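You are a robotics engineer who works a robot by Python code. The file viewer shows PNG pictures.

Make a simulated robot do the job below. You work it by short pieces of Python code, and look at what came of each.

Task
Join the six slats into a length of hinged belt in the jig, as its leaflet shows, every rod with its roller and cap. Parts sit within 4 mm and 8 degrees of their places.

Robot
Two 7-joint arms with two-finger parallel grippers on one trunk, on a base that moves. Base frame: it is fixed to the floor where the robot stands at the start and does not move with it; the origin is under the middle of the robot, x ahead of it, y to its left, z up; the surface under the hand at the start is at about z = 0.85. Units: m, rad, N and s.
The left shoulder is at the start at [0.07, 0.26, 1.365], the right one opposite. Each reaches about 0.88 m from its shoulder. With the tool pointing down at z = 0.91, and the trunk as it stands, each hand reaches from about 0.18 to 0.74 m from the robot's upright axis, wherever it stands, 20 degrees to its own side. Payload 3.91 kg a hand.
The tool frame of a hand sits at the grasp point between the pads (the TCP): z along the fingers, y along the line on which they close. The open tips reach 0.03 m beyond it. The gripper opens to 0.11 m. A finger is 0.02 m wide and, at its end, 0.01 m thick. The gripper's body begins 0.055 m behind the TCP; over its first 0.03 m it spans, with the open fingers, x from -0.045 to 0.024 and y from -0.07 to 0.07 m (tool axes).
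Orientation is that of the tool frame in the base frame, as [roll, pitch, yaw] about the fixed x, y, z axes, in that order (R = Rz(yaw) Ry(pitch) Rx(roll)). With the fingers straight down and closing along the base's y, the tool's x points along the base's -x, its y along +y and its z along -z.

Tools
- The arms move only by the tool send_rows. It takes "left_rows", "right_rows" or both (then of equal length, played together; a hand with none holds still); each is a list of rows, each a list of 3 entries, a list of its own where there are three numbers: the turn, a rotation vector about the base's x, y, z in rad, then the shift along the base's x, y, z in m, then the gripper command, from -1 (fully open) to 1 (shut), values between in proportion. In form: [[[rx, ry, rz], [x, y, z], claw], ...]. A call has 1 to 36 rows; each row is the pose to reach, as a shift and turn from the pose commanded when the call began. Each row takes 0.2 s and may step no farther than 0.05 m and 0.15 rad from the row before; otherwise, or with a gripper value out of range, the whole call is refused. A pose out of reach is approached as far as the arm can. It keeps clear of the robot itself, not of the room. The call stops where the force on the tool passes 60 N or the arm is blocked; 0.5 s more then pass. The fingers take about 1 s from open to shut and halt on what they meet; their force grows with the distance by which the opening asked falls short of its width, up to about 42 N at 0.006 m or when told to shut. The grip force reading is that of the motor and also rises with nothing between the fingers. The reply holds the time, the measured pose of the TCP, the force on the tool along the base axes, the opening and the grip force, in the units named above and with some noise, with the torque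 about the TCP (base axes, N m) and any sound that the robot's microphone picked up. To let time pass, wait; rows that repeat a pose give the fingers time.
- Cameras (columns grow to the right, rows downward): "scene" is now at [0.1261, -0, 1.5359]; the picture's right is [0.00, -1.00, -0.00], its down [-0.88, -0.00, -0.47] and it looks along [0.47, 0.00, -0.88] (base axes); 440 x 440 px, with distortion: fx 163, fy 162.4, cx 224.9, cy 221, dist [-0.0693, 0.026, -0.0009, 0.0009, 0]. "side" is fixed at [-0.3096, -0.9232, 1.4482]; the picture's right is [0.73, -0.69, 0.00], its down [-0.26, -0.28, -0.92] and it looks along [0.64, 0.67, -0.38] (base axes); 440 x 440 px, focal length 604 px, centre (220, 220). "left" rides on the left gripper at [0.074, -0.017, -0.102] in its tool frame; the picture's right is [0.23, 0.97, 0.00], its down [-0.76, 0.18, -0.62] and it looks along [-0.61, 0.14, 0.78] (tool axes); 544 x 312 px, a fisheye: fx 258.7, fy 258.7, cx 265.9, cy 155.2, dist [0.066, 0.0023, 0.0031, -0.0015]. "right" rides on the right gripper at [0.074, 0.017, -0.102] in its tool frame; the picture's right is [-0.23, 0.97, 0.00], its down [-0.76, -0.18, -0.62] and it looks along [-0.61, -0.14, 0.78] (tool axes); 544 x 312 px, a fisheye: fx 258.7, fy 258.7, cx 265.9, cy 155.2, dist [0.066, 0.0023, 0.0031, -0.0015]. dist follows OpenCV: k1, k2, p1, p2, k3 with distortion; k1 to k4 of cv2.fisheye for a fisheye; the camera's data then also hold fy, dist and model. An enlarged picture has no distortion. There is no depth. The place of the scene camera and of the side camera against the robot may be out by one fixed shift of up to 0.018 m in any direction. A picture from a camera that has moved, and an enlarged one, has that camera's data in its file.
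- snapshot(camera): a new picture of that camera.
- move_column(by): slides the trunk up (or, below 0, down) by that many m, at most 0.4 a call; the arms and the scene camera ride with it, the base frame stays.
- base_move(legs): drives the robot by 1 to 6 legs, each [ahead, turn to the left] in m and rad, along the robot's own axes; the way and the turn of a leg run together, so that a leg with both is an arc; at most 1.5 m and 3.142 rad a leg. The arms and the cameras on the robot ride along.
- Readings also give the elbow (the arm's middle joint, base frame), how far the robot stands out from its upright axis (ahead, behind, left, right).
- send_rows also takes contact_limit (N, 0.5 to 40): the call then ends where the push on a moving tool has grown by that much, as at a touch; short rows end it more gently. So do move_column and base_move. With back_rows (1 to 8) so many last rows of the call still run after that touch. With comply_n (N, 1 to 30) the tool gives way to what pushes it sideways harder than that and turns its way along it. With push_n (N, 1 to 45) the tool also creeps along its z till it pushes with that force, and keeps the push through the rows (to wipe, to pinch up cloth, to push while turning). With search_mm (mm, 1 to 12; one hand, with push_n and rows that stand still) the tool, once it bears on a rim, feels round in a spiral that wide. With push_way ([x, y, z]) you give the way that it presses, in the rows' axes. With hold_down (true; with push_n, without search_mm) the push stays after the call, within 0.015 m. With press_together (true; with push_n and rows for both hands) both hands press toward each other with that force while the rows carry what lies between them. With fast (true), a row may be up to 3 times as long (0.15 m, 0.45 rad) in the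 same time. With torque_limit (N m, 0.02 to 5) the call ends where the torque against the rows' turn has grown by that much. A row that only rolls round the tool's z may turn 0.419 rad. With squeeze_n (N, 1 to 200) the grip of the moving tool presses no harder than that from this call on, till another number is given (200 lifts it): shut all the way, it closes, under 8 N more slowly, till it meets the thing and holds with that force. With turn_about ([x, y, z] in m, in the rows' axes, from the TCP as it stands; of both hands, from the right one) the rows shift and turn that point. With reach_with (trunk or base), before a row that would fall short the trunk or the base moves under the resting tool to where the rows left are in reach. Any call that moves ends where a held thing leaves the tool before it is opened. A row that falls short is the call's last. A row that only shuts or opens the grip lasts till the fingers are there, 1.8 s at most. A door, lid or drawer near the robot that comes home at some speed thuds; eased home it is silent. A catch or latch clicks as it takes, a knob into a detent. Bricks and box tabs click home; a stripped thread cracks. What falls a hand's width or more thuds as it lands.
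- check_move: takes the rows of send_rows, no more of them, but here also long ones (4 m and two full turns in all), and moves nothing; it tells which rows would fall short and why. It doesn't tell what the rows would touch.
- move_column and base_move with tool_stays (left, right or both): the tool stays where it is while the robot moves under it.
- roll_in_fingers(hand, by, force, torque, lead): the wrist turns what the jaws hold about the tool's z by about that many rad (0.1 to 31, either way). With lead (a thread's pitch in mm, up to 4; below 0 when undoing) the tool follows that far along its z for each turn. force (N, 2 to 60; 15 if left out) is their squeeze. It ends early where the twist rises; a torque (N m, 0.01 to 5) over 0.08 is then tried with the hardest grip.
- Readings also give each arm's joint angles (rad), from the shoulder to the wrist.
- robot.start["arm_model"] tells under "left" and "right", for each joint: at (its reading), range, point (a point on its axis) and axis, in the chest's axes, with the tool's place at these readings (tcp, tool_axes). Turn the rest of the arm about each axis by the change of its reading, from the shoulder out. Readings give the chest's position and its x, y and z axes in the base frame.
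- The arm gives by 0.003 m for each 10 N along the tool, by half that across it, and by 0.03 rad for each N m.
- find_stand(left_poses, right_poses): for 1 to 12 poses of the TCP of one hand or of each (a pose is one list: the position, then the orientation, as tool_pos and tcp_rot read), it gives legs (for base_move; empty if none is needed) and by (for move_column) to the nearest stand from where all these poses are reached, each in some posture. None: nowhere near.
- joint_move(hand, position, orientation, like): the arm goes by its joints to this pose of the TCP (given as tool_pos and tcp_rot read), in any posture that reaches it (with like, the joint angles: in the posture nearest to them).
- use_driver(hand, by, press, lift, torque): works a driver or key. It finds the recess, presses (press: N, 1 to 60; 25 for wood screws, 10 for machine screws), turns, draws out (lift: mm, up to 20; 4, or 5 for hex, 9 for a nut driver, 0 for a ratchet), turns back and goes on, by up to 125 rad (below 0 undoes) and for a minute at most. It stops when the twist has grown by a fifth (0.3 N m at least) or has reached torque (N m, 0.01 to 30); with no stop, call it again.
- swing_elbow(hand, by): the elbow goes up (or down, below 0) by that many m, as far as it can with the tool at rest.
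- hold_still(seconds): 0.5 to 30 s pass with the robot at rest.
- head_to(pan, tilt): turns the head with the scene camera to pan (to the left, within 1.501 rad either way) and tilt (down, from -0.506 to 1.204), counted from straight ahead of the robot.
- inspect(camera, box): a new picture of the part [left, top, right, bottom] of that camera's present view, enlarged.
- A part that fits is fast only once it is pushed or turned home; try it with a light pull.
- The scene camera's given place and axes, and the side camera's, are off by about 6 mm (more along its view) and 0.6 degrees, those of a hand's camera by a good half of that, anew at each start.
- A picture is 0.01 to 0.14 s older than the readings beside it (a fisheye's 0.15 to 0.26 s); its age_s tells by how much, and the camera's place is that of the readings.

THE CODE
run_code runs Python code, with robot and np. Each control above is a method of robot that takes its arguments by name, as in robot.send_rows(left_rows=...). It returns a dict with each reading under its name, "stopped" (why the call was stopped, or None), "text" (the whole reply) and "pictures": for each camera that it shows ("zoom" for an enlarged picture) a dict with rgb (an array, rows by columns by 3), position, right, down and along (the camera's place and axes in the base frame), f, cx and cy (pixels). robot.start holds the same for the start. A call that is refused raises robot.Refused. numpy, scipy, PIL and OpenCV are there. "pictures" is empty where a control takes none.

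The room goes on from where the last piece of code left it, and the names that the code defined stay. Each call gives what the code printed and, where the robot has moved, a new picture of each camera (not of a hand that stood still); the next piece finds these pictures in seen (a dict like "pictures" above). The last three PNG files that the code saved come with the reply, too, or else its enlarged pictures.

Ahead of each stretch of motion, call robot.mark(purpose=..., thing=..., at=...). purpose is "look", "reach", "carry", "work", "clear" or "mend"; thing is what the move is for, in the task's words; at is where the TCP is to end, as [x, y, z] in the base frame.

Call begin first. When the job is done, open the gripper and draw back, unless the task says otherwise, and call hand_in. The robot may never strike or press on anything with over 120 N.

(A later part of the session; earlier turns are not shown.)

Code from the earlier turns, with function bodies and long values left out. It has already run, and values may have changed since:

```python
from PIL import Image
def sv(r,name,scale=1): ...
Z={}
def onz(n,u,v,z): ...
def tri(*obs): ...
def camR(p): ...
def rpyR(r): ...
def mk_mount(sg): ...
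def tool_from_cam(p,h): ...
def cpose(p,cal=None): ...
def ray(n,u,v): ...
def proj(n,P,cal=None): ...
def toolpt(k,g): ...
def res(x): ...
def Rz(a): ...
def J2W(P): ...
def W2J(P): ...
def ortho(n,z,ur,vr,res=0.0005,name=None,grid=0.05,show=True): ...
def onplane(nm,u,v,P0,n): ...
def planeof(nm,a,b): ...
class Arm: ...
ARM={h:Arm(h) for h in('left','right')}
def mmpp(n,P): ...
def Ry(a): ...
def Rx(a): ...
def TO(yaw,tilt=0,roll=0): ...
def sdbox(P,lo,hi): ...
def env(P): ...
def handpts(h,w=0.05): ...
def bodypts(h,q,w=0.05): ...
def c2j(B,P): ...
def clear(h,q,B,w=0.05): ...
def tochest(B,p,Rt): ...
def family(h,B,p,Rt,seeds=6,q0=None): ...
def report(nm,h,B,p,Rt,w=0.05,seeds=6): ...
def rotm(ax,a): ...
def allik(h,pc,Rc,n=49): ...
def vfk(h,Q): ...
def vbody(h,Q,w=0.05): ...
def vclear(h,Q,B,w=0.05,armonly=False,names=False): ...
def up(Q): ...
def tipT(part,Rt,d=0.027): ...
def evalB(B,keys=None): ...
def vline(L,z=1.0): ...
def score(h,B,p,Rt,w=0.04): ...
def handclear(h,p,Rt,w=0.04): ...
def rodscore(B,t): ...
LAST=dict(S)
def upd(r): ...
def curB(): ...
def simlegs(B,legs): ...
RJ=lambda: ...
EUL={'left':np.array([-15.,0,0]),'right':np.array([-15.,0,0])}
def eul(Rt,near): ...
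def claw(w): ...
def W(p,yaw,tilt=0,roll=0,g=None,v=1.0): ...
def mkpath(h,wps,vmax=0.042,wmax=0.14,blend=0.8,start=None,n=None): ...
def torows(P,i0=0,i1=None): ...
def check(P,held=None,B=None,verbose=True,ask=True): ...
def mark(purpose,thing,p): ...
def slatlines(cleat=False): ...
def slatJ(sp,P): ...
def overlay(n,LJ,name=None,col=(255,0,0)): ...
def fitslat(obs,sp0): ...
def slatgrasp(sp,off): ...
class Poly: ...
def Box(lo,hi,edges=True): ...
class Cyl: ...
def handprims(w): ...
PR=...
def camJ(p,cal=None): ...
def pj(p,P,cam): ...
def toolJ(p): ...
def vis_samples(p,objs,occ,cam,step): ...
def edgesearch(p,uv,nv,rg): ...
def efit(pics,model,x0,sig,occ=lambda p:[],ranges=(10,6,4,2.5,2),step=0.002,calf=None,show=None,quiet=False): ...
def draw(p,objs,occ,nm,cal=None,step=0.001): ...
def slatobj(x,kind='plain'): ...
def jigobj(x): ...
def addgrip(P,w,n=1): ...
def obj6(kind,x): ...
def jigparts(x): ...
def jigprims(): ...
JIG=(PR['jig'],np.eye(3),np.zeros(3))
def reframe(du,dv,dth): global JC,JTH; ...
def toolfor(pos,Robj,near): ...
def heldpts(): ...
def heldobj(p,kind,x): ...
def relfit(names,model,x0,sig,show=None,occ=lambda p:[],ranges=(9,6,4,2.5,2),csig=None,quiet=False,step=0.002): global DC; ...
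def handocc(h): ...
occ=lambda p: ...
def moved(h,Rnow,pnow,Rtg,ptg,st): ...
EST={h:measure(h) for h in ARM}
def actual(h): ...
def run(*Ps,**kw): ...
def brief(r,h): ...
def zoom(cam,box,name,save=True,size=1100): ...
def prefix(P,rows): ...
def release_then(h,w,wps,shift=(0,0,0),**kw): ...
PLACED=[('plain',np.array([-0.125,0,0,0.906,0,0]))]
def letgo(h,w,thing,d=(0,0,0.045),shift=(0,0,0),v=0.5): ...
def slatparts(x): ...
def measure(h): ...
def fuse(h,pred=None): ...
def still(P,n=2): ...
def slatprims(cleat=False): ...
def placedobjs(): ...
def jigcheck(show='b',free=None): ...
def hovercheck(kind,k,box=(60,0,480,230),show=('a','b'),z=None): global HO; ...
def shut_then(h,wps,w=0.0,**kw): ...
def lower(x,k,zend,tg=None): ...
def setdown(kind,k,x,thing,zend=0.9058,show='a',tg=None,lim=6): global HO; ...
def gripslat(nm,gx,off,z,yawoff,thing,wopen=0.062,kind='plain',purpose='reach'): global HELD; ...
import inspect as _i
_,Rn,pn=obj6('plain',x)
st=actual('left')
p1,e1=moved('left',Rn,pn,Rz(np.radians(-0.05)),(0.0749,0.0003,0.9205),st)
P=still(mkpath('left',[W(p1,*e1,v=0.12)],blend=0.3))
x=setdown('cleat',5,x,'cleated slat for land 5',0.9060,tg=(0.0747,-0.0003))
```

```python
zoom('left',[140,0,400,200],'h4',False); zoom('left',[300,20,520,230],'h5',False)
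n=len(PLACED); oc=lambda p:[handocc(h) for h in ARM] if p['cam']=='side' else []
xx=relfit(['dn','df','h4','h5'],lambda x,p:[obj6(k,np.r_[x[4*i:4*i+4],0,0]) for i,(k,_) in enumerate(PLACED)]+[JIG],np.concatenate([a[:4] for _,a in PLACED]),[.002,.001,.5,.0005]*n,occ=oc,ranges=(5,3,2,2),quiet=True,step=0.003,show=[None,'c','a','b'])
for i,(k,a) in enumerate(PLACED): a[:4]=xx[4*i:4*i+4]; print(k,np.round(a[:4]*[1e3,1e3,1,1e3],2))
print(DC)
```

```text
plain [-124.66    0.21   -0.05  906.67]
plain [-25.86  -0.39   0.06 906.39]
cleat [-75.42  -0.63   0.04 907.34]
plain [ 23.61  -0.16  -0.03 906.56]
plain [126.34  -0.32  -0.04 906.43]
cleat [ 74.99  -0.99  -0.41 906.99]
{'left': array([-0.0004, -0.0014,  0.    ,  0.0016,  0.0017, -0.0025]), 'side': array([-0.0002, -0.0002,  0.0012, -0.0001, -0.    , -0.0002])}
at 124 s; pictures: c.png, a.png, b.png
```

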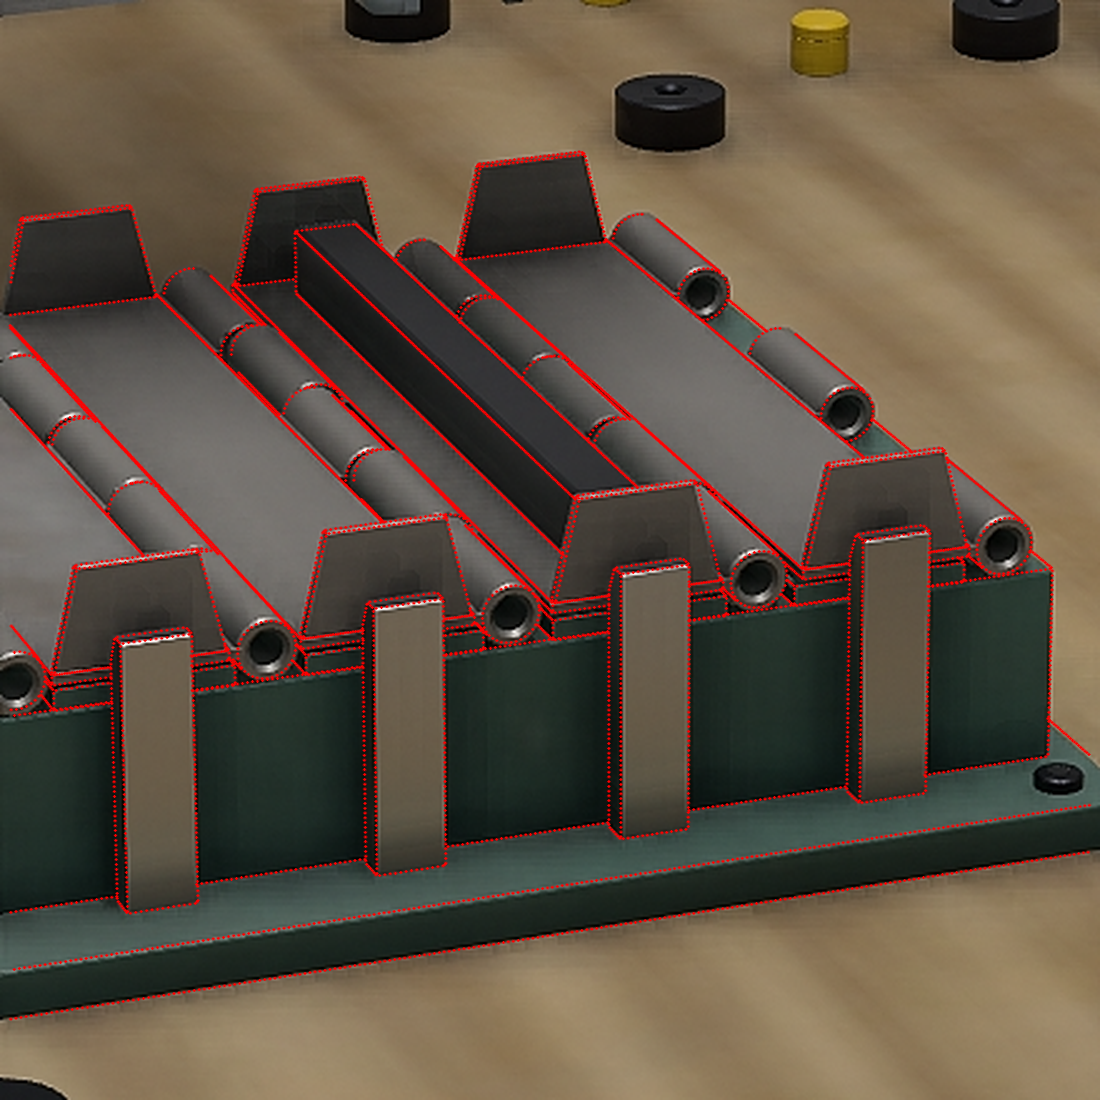

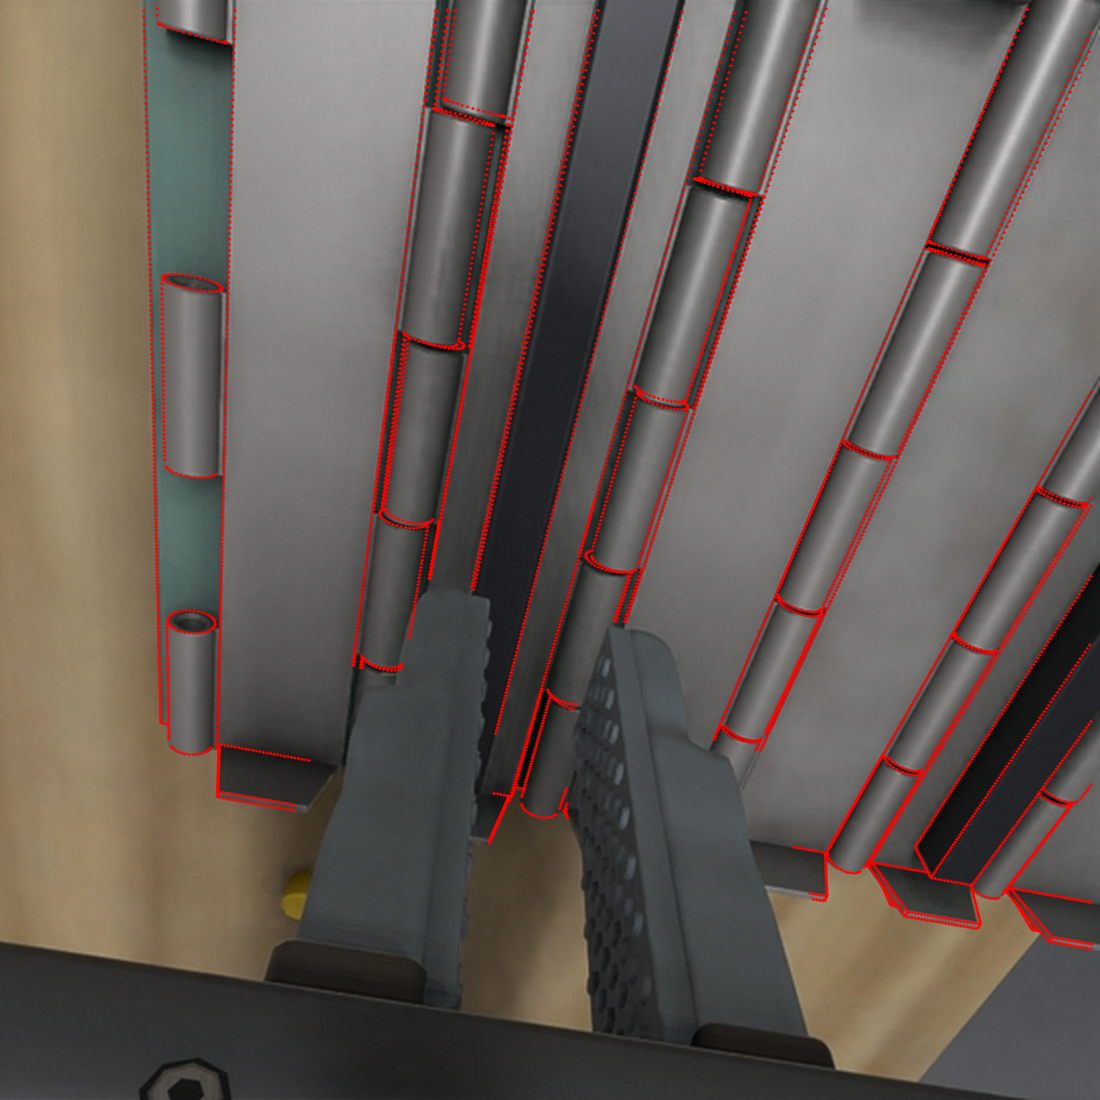

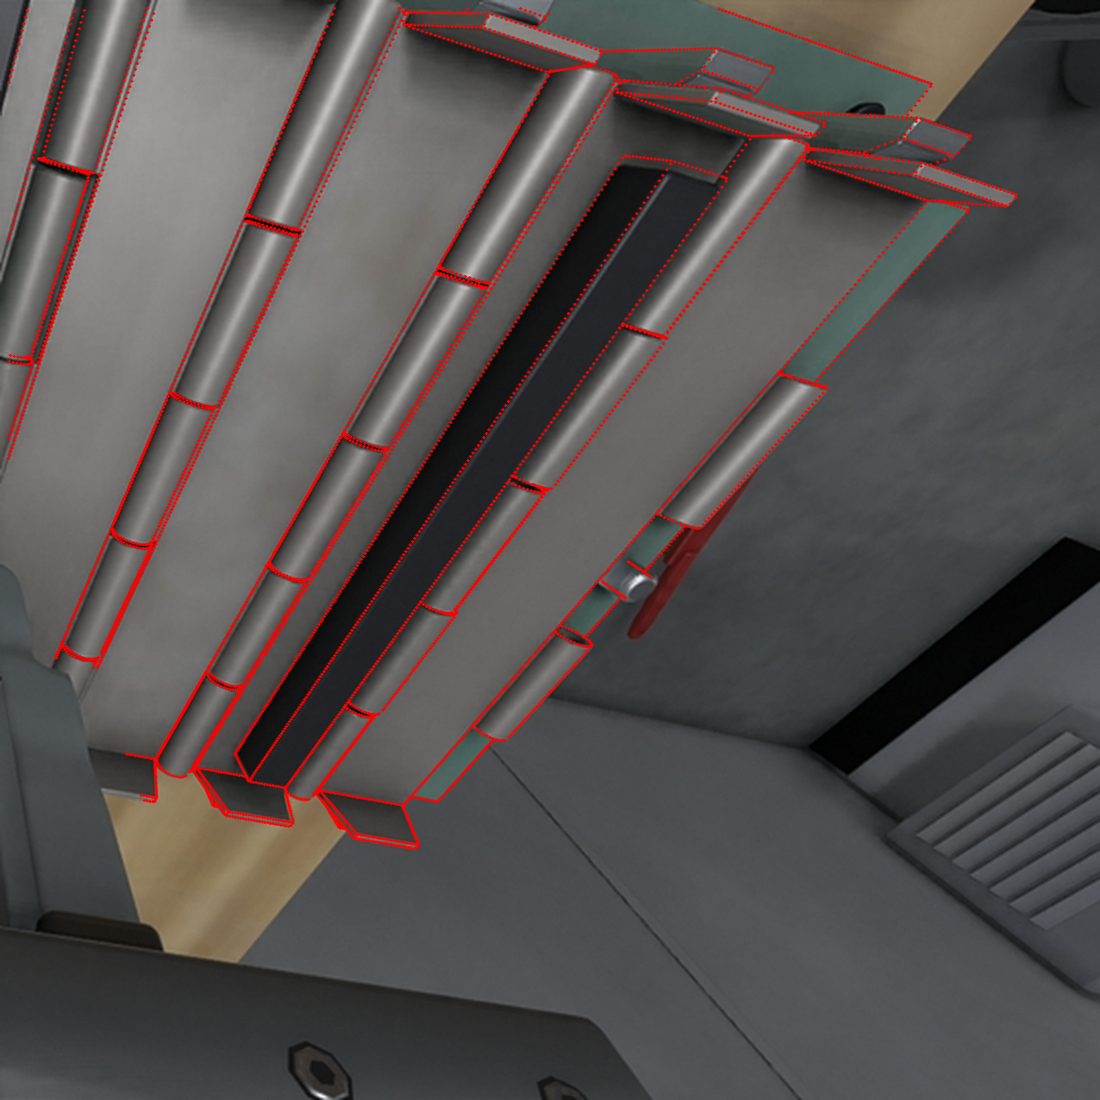

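```python
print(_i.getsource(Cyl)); print([ (type(q).__name__,q.__dict__) for q in PR['rod']]); print([ (type(q).__name__,q.__dict__) for q in PR['roller']],[ (type(q).__name__,q.__dict__) for q in PR['cap']])
zoom('side',[175,290,265,380],'r1',False); zoom('side',[270,270,365,365],'r2',False)
def rodobj(x): return obj6('rod',[x[0],x[1],x[2],x[3],0,x[4] if len(x)>4 else 0])
RV=[-0.441,-0.485,-0.530,-0.574,-0.618]
xx=efit(['r1','r2'],lambda x,p:[rodobj(x[4*i:4*i+4]) for i in range(5)],np.concatenate([[-0.138,v,-90,0.874] for v in RV]),[.003,.003,.5,.0005]*5,show=['a','b'],quiet=True,ranges=(12,8,5,3,2))
print(xx.reshape(5,4))
```

```text
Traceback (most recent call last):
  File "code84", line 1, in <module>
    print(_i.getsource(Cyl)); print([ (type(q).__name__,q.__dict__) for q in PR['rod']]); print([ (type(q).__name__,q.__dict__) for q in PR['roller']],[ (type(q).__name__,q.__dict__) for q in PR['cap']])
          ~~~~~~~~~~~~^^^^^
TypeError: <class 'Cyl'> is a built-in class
at 124 s; pictures: none, as the robot has not moved
```

```python
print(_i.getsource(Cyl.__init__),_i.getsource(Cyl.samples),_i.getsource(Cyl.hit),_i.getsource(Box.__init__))
for k in('rod','roller','cap'): print(k,[q.__dict__ for q in PR[k]])
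zoom('side',[175,290,265,380],'r1',False); zoom('side',[270,270,365,365],'r2',False)
def rodobj(x): return obj6('rod',[x[0],x[1],x[2],x[3],0,x[4] if len(x)>4 else 0])
RV=[-0.441,-0.485,-0.530,-0.574,-0.618]
xx=efit(['r1','r2'],lambda x,p:[rodobj(x[4*i:4*i+4]) for i in range(5)],np.concatenate([[-0.138,v,-90,0.874] for v in RV]),[.003,.003,.5,.0005]*5,show=['a','b'],quiet=True,ranges=(12,8,5,3,2))
print(xx.reshape(5,4))
```

```text
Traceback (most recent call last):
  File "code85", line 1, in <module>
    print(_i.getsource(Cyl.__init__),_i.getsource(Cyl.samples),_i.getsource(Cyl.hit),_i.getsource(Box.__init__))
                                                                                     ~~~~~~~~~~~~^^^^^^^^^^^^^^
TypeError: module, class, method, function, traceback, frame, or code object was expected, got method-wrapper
at 124 s; pictures: none, as the robot has not moved
```

```python
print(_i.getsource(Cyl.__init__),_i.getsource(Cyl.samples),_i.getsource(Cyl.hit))
for k in('rod','roller','cap'): print(k,[q.__dict__ for q in PR[k]])
zoom('side',[175,290,265,380],'r1',False); zoom('side',[270,270,365,365],'r2',False)
def rodobj(x): return obj6('rod',[x[0],x[1],x[2],x[3],0,x[4] if len(x)>4 else 0])
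RV=[-0.441,-0.485,-0.530,-0.574,-0.618]
xx=efit(['r1','r2'],lambda x,p:[rodobj(x[4*i:4*i+4]) for i in range(5)],np.concatenate([[-0.138,v,-90,0.874] for v in RV]),[.003,.003,.5,.0005]*5,show=['a','b'],quiet=True,ranges=(12,8,5,3,2))
print(xx.reshape(5,4))
```

```text
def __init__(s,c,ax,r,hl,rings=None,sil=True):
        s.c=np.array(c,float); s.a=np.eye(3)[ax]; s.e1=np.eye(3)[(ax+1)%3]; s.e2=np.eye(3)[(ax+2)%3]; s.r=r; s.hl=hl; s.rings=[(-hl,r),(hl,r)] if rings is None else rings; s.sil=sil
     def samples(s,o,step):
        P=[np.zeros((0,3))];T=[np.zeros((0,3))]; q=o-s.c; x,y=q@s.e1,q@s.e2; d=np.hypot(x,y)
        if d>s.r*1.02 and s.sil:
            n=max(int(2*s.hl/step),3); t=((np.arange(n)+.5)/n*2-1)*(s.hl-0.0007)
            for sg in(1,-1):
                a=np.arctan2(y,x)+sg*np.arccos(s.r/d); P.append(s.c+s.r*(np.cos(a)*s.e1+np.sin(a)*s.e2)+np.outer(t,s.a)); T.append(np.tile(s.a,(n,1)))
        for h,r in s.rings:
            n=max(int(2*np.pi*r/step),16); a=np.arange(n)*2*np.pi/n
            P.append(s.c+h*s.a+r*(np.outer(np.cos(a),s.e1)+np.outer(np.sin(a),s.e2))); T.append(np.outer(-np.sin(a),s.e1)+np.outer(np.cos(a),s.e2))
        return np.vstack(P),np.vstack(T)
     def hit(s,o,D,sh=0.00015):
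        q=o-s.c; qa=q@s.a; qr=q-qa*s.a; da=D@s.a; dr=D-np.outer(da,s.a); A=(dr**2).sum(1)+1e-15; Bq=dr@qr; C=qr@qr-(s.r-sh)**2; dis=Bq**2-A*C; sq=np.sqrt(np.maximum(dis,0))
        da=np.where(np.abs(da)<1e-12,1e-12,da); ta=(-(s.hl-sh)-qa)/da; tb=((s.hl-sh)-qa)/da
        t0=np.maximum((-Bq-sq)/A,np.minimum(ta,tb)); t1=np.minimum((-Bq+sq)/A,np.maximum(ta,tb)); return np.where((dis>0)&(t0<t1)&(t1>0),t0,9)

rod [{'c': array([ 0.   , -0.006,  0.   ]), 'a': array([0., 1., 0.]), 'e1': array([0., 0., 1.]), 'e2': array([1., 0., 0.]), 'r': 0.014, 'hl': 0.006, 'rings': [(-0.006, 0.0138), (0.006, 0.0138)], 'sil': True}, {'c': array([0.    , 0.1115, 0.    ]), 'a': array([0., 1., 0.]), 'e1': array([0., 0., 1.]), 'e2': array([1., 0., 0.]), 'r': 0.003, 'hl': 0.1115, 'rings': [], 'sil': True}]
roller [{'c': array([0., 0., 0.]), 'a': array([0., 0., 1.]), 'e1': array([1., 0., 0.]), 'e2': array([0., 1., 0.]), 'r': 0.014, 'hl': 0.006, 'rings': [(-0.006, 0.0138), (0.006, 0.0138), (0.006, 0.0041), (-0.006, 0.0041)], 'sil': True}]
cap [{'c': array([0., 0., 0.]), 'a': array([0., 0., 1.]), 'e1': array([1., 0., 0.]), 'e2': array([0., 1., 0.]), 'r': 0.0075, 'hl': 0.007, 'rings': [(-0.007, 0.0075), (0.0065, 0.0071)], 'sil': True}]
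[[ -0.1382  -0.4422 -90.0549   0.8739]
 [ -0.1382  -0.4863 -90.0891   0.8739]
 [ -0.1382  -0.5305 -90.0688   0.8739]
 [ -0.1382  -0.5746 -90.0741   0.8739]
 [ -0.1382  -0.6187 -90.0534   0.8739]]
at 124 s; pictures: a.png, b.png
```

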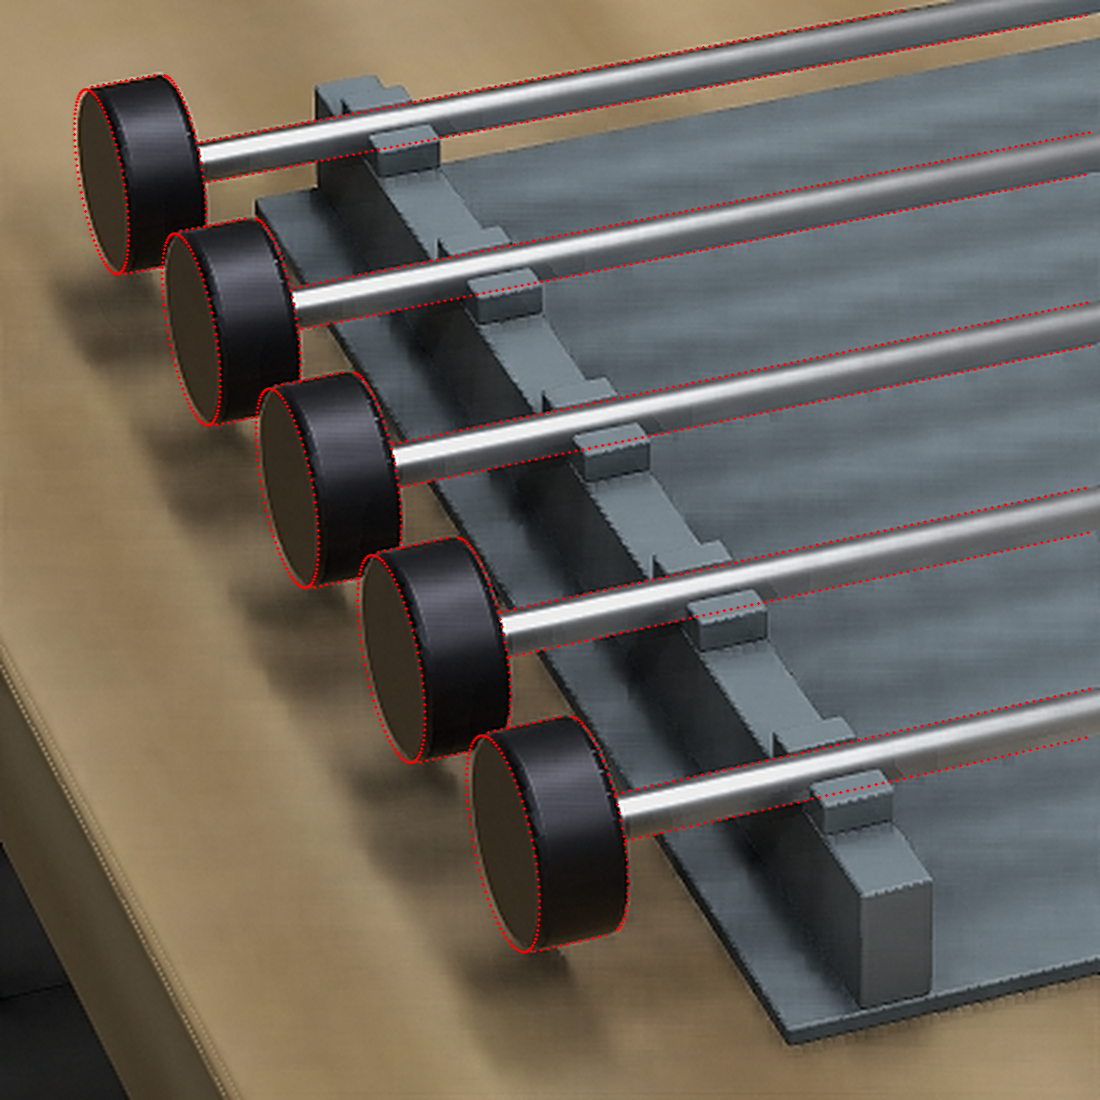

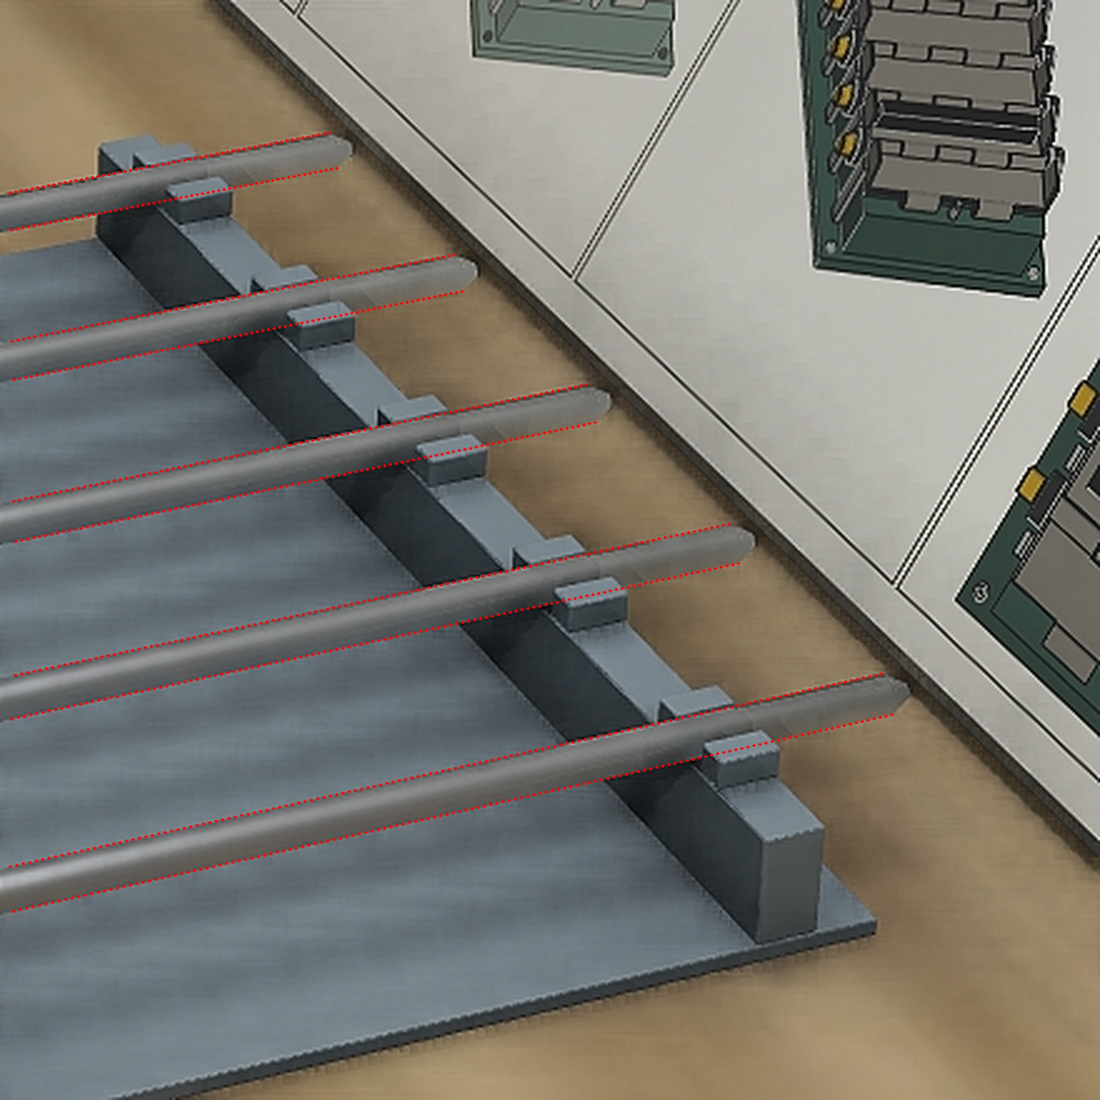

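```python
RODS=xx.reshape(5,4).copy(); RL_=0.225
cs=W2J(seen['side']['position'])
def los(h,B,p,Rt,tgt,cam=cs,w=0.028):
    Q=up(allik(h,*tochest(B,p,Rt)))
    if not len(Q): return 0,None,None,None
    P_,r=vbody(h,Q,w); P_=c2j(B,P_.reshape(-1,3)).reshape(len(Q),-1,3); d=(cam-tgt)/np.linalg.norm(cam-tgt); q=P_-tgt; t=np.clip(q@d,0,9)
    c=(np.linalg.norm(q-t[...,None]*d,axis=-1)-r).min(1)
    return len(Q),round(c.min(),3),round(Q[:,6].mean(),2),round(vclear(h,Q,B,w).min(),3)
B=curB(); print(B,LAST['stands out'],LAST['right_joint angles'])
for Bn in [(-0.42,-0.331,23,1.394),(-0.40,-0.336,18,1.394),(-0.42,-0.331,15,1.394)]:
    print(Bn)
    for y0 in(0,180):
        print(' pick',y0,[los('right',Bn,np.array([-0.148,v,0.896]),TO(y0),np.array([-0.144,v,0.874])) for v in(-0.442,-0.53,-0.619)])
        for v in(-0.342,-0.119):
            print(' ins',v,[los('right',Bn,np.array([u,v,0.9285]),TO(y0+90),np.array([u,-0.103,0.9065])) for u in(-0.1,0,0.1)])
```

```text
(np.float64(-0.336131375728691), np.float64(-0.35158759484861407), np.float64(-15.221693376199745), np.float64(1.3939)) [0.577, 0.284, 0.699, 0.541] [1.953, 0.653, -1.861, 1.784, -1.457, 0.284, 2.676]
(-0.42, -0.331, 23, 1.394)
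 pick 0 [(11, np.float64(0.019), np.float64(-2.39), np.float64(0.061)), (14, np.float64(0.017), np.float64(-2.89), np.float64(0.061)), (21, np.float64(0.015), np.float64(2.56), np.float64(0.061))]
 ins -0.342 [(13, np.float64(-0.009), np.float64(2.34), np.float64(0.093)), (14, np.float64(0.003), np.float64(1.93), np.float64(0.093)), (15, np.float64(0.018), np.float64(1.6), np.float64(0.019))]
 ins -0.119 [(12, np.float64(0.029), np.float64(2.15), np.float64(0.04)), (15, np.float64(0.028), np.float64(1.9), np.float64(0.04)), (14, np.float64(0.028), np.float64(1.48), np.float64(0.04))]
 pick 180 [(11, np.float64(0.019), np.float64(0.76), np.float64(0.061)), (14, np.float64(0.017), np.float64(0.25), np.float64(0.061)), (21, np.float64(0.015), np.float64(-0.58), np.float64(0.061))]
 ins -0.342 [(13, np.float64(-0.001), np.float64(-0.8), np.float64(0.094)), (14, np.float64(0.011), np.float64(-1.21), np.float64(0.093)), (15, np.float64(0.026), np.float64(-1.54), np.float64(0.019))]
 ins -0.119 [(12, np.float64(0.029), np.float64(-0.99), np.float64(0.04)), (15, np.float64(0.028), np.float64(-1.24), np.float64(0.04)), (14, np.float64(0.028), np.float64(-1.66), np.float64(0.04))]
(-0.4, -0.336, 18, 1.394)
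 pick 0 [(10, np.float64(0.019), np.float64(-2.34), np.float64(0.058)), (12, np.float64(0.017), np.float64(-2.72), np.float64(0.061)), (19, np.float64(0.015), np.float64(2.72), np.float64(0.061))]
 ins -0.342 [(14, np.float64(-0.009), np.float64(2.35), np.float64(0.093)), (15, np.float64(0.003), np.float64(1.96), np.float64(0.093)), (15, np.float64(0.018), np.float64(1.62), np.float64(0.019))]
 ins -0.119 [(7, np.float64(0.029), np.float64(2.03), np.float64(0.04)), (11, np.float64(0.028), np.float64(1.78), np.float64(0.04)), (13, np.float64(0.028), np.float64(1.39), np.float64(0.04))]
 pick 180 [(10, np.float64(0.019), np.float64(0.8), np.float64(0.058)), (12, np.float64(0.017), np.float64(0.42), np.float64(0.061)), (19, np.float64(0.015), np.float64(-0.43), np.float64(0.061))]
 ins -0.342 [(14, np.float64(-0.001), np.float64(-0.79), np.float64(0.093)), (15, np.float64(0.011), np.float64(-1.18), np.float64(0.094)), (15, np.float64(0.026), np.float64(-1.52), np.float64(0.019))]
 ins -0.119 [(7, np.float64(0.029), np.float64(-1.12), np.float64(0.04)), (11, np.float64(0.028), np.float64(-1.36), np.float64(0.04)), (13, np.float64(0.028), np.float64(-1.76), np.float64(0.04))]
(-0.42, -0.331, 15, 1.394)
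 pick 0 [(11, np.float64(0.019), np.float64(-2.52), np.float64(0.061)), (13, np.float64(0.017), np.float64(-2.89), np.float64(0.061)), (17, np.float64(0.015), np.float64(2.75), np.float64(0.061))]
 ins -0.342 [(14, np.float64(-0.009), np.float64(2.22), np.float64(0.093)), (15, np.float64(0.003), np.float64(1.85), np.float64(0.093)), (15, np.float64(0.018), np.float64(1.52), np.float64(0.019))]
 ins -0.119 [(6, np.float64(0.029), np.float64(1.9), np.float64(0.04)), (9, np.float64(0.028), np.float64(1.6), np.float64(0.04)), (2, np.float64(0.028), np.float64(0.35), np.float64(0.04))]
 pick 180 [(11, np.float64(0.019), np.float64(0.62), np.float64(0.061)), (13, np.float64(0.017), np.float64(0.25), np.float64(0.061)), (17, np.float64(0.015), np.float64(-0.39), np.float64(0.061))]
 ins -0.342 [(14, np.float64(-0.001), np.float64(-0.92), np.float64(0.093)), (15, np.float64(0.011), np.float64(-1.29), np.float64(0.093)), (15, np.float64(0.026), np.float64(-1.62), np.float64(0.019))]
 ins -0.119 [(6, np.float64(0.029), np.float64(-1.25), np.float64(0.04)), (9, np.float64(0.028), np.float64(-1.54), np.float64(0.04)), (2, np.float64(0.028), np.float64(-2.79), np.float64(0.04))]
at 124 s; pictures: none, as the robot has not moved
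```

```python
for legs in ([[-0.085,0.68]],[[-0.08,0.0],[0,0.667]],[[-0.07,0.68]]):
    S_=simlegs(curB(),legs); Bn=S_[-1]; print(legs,np.round(Bn,3))
    for h in ARM:
        q=np.array([LAST[h+'_joint angles']]); cc=[(round(vclear(h,q,b,0.11,names=True)[0][0],3),vclear(h,q,b,0.11,names=True)[1][0],i) for i,b in enumerate(S_)]; print('  ',h,min(cc))
    print(' pick',[los('right',Bn,np.array([-0.148,v,0.896]),TO(180),np.array([-0.144,v,0.874]))[0] for v in(-0.442,-0.53,-0.619)])
    for v in(-0.342,-0.119,): print(' ins',v,[los('right',Bn,np.array([u,v,0.9285]),TO(270),np.array([u,-0.103,0.9065]))[0] for u in(-0.1,0,0.1)])
```

```text
[[-0.085, 0.68]] [-0.419 -0.358 23.739  1.394]
   left (np.float64(0.137), 'jig', 0)
   right (np.float64(0.132), 'leaf', 17)
 pick [11, 12, 20]
 ins -0.342 [14, 15, 15]
 ins -0.119 [10, 15, 11]
[[-0.08, 0.0], [0, 0.667]] [-0.413 -0.331 22.995  1.394]
   left (np.float64(0.13), 'wallL', 34)
   right (np.float64(0.13), 'leaf', 39)
 pick [10, 14, 21]
 ins -0.342 [13, 14, 15]
 ins -0.119 [11, 15, 13]
[[-0.07, 0.68]] [-0.405 -0.357 23.739  1.394]
   left (np.float64(0.137), 'jig', 0)
   right (np.float64(0.127), 'leaf', 17)
 pick [10, 11, 21]
 ins -0.342 [13, 14, 15]
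 ins -0.119 [9, 15, 13]
at 124 s; pictures: none, as the robot has not moved
```

```python
mark('reach','rods in the rack',[0.17,-0.41,1.224])
r=upd(robot.base_move(legs=[[-0.085,0.68]])); print(r['stopped']); 
for h in ARM: fuse(h); print(h,EST[h][0],EUL[h])
print(curB(), LAST['head pan, tilt'])
```

```text
None
left [-0.318   0.174   1.0284] [-232.0629    0.5157    0.5496]
right [ 0.1761 -0.4165  1.2242] [22.9713  0.0573 -0.034 ]
(np.float64(-0.4192376180920615), np.float64(-0.3588726810005219), np.float64(22.994591559026166), np.float64(1.3955)) [0.002, 1.079]
at 126 s; pictures: scene, right, left, side
```

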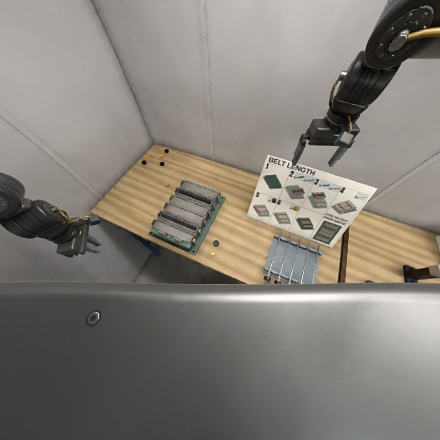

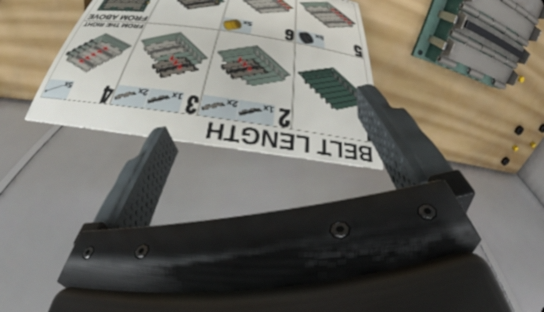

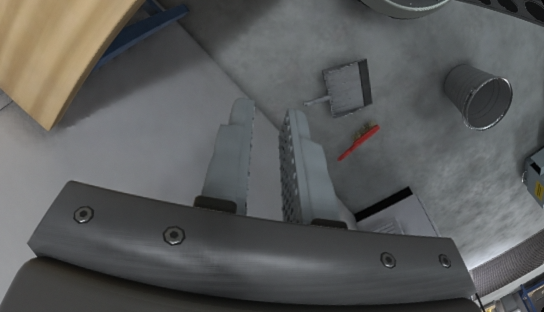

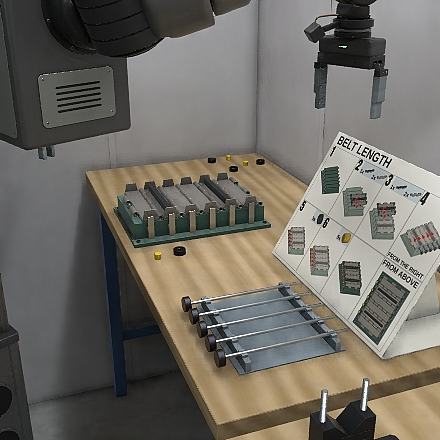

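```python
zoom('right',[30,0,210,140],'l1',False); zoom('right',[190,-0,370,120],'l2',False)
for n,o in(('l1','a'),('l2','b')): Image.fromarray(Z[n]['rgb'][::-1,::-1]).resize((1100,1100),Image.LANCZOS).save(o+'.png')
zoom('right',[400,0,544,130],'rj',False)
xx=relfit(['rj'],lambda x,p:placedobjs()+[JIG],[0.],[1.],show=['c'],csig={'right':[.002]*3+[.005]*3})
```

```text
rel [0.] dcam {'right': [-1.0, 0.0, -1.4, -2.6, 1.5, -0.2]}
at 126 s; pictures: a.png, b.png, c.png
```

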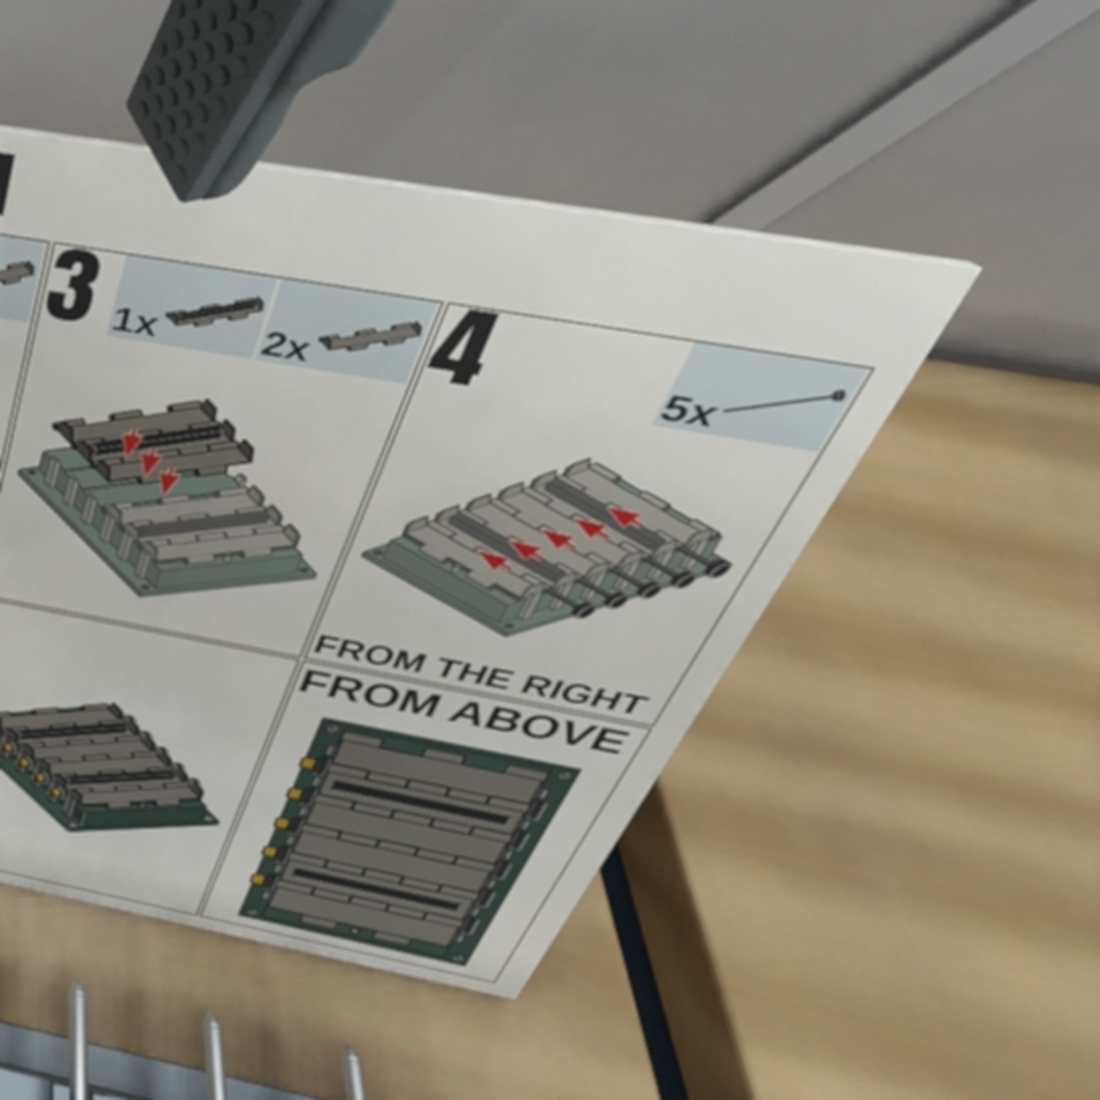

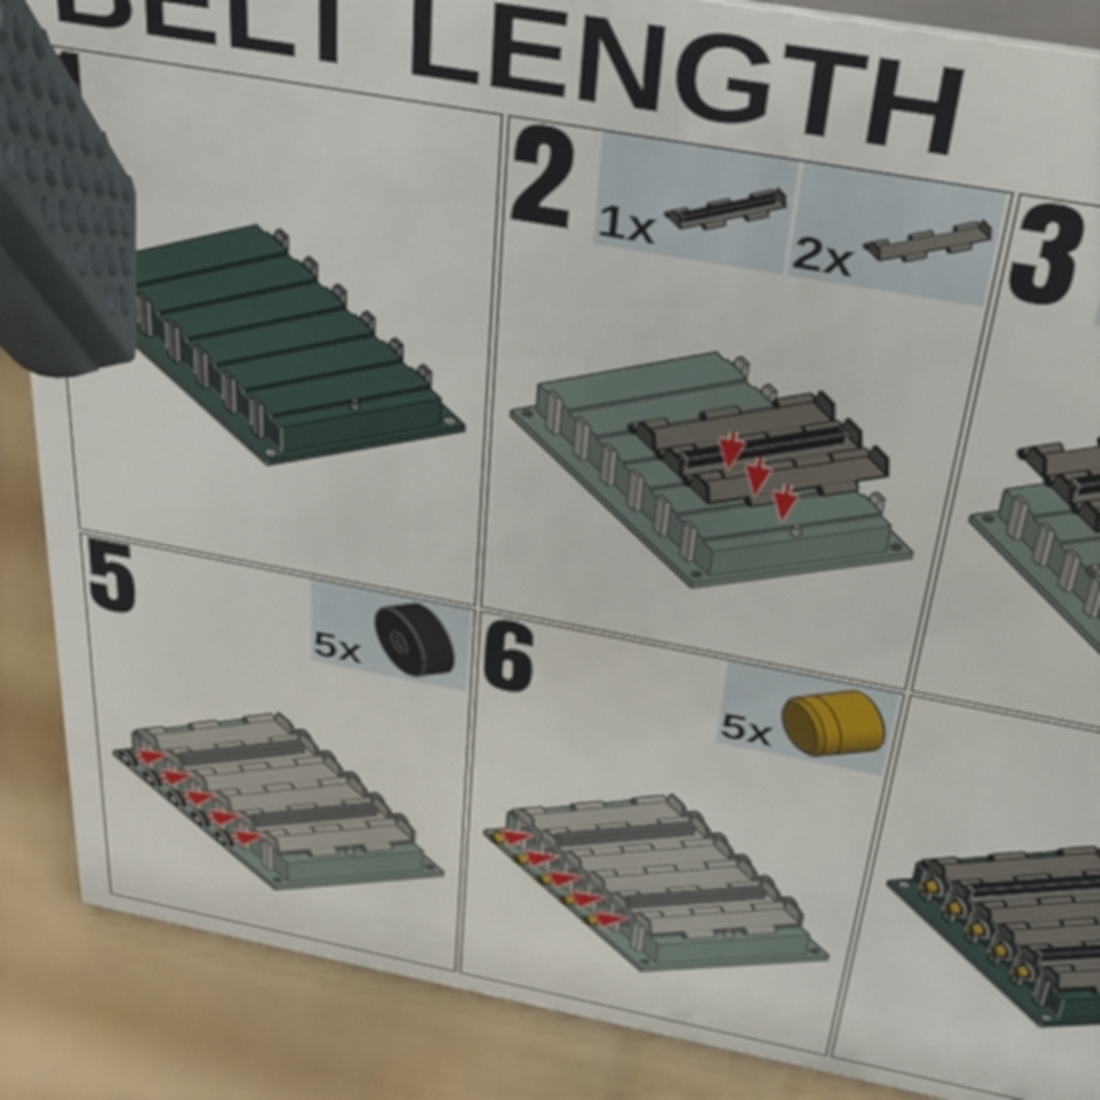

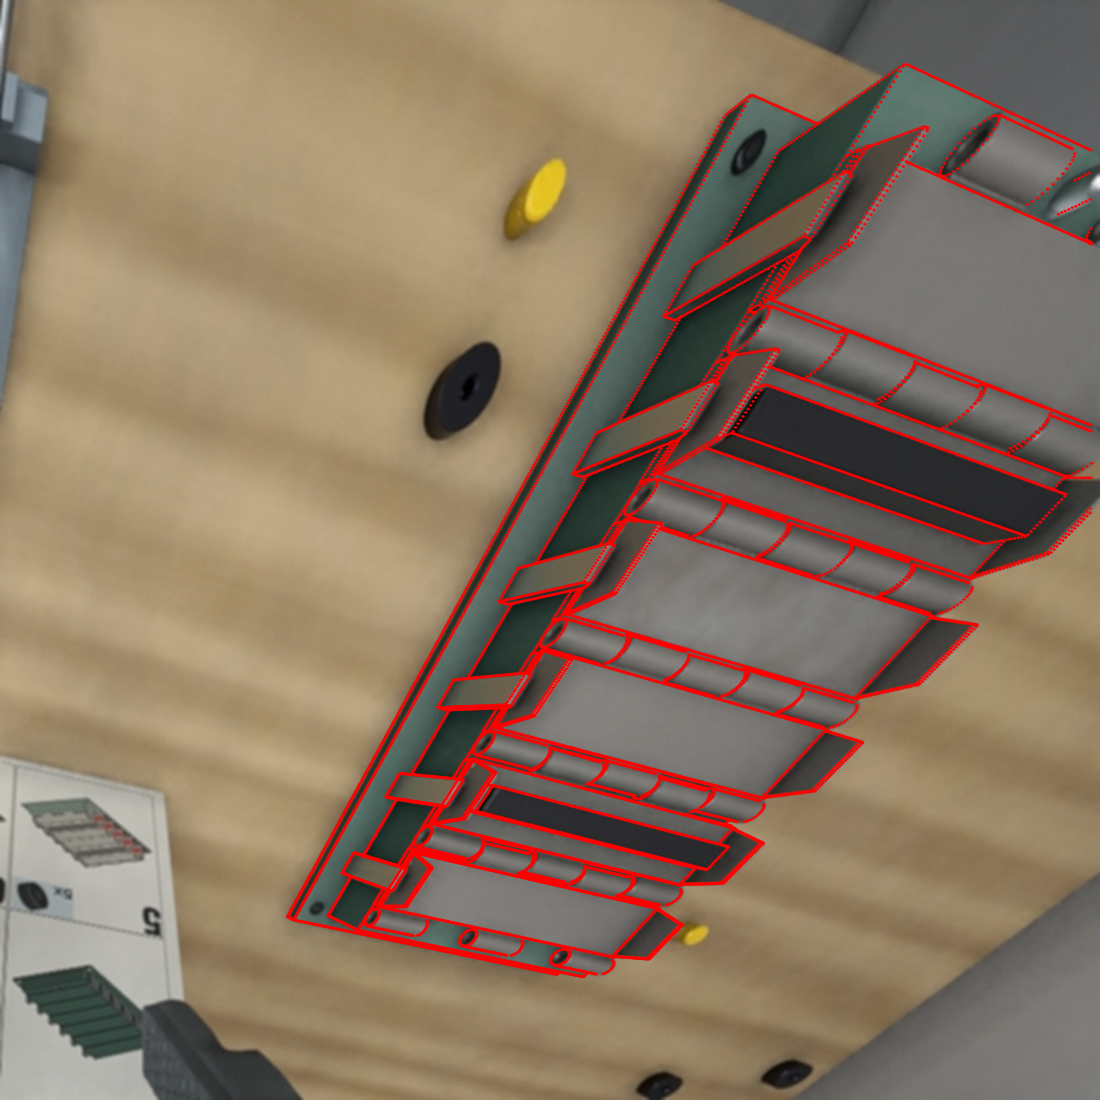

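```python
def rodgrasp(x): return np.array([x[0]-0.0092,x[1],0.896])
g=rodgrasp(RODS[0])
P=still(mkpath('right',[W([0.03,-0.44,1.17],75,g=0.07),W([-0.12,-0.444,1.0],160,g=0.036),W(g+[0,0,0.032],180,g=0.033,v=0.6)],blend=0.8))
check(P)
```

```text
right rows 25 nmin (0, 11) arm best/track/worst [('0.05', 'chest', '19'), ('0.05', 'chest', '19'), ('0.05', 'chest', '19')] hand ('0.093', 'table', '22') held ('9', '', '0') qend [ 1.28  0.14 -2.41  2.37 -1.1  -0.82  0.98] j7 0.98..2.66 | right hand would fall short: row 12, 13, 14, 15, 16, 17, 18, 19, 20 (row 12: joint 3, 4 at its end (1 is at the shoulder); short by 0.011 m and 0.07 rad; another posture of the arm reaches the last pose; with reach_with the robot looks for a place from which the rows are in reach)
at 126 s; pictures: scene, side
```

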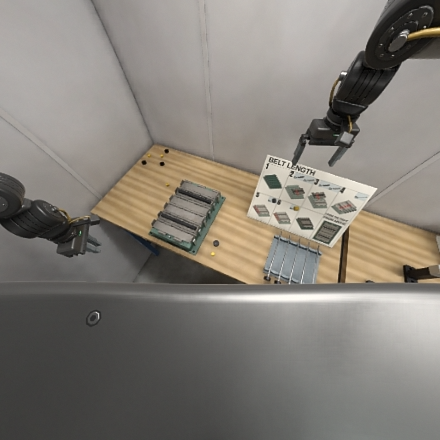

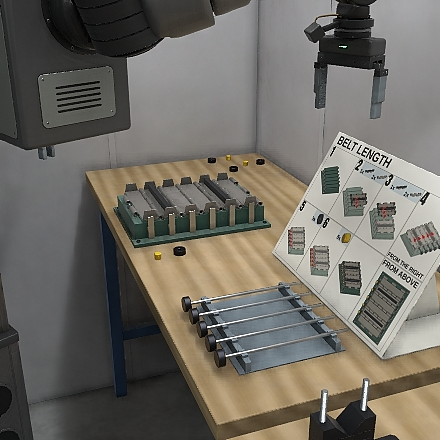

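```python
P=still(mkpath('right',[W([0.07,-0.43,1.10],65,g=0.075),W([-0.05,-0.44,0.975],135,g=0.04),W(g+[0,0,0.032],180,g=0.033,v=0.7)],blend=0.8))
check(P)
print([len(up(allik('right',*tochest(curB(),y[:3],TO(*y[3:6]))))) for y in P['Y']])
```

```text
right rows 24 nmin (10, 20) arm best/track/worst [('0.059', 'chest', '21'), ('0.057', 'chest', '21'), ('0.057', 'chest', '21')] hand ('0.093', 'table', '21') held ('9', '', '0') qend [ 1.17  0.25 -2.22  2.38 -1.34 -0.8   1.  ] j7 1.00..2.66 | every row is in reach
[11, 12, 12, 12, 13, 13, 13, 13, 13, 13, 13, 13, 13, 13, 13, 13, 12, 12, 11, 11, 10, 10, 10, 10]
at 126 s; pictures: scene, side
```

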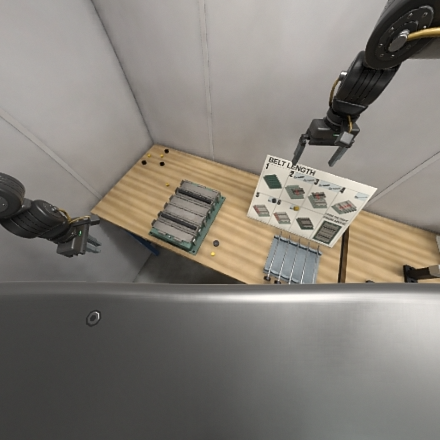

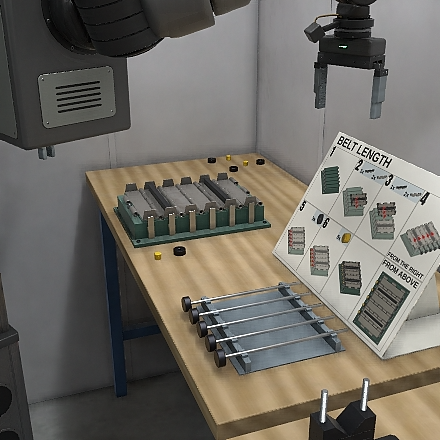

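```python
mark('reach','rod 1',g); run(P)
def sidebox(p,s=42):
    c=proj(dict(seen['side'],cam='side'),J2W(p)); return [c[0]-s,c[1]-s,c[0]+s,c[1]+s]
zoom('right',[130,0,410,230],'h1',False); zoom('side',sidebox([-0.14,-0.45,0.9],48),'d1',False)
HO=handocc('right')
xx=efit(['h1'],lambda x,p:[rodobj([x[0],x[1+i],x[6],x[7]]) for i in range(5)],np.r_[RODS[0,0],RODS[:,1],-90.06,0.874],[.003]*6+[.3,.002],show=['a'])
draw(Z['d1'],[HO]+[rodobj(r) for r in RODS],[],'b')
```

```text
t=131.3 stop: None F [0.3 0.1 0.5] T [ 0.02 -0.   -0.01] w 0.0333 gf 0.1 q [ 1.23  0.19 -2.32  2.39 -1.23 -0.82  1.  ] elb [ 0.084 -0.482  1.248] zc 1.3944 []
  at [-0.1488 -0.4422  0.9279] [180.13   0.17   0.03] innov [-1.4  0.1 -0.1 -0.  -0.2  0.1] to go mm [ 1.4 -0.1  0.1]
fit [ -0.1406  -0.4385  -0.4841  -0.5298  -0.5746  -0.6187 -90.158    0.8687] sd [0.0003 0.0001 0.0001 0.0003 0.003  0.003  0.1516 0.0007] n 411 rms 0.45
at 131 s; pictures: scene, right, side, a.png, b.png
```

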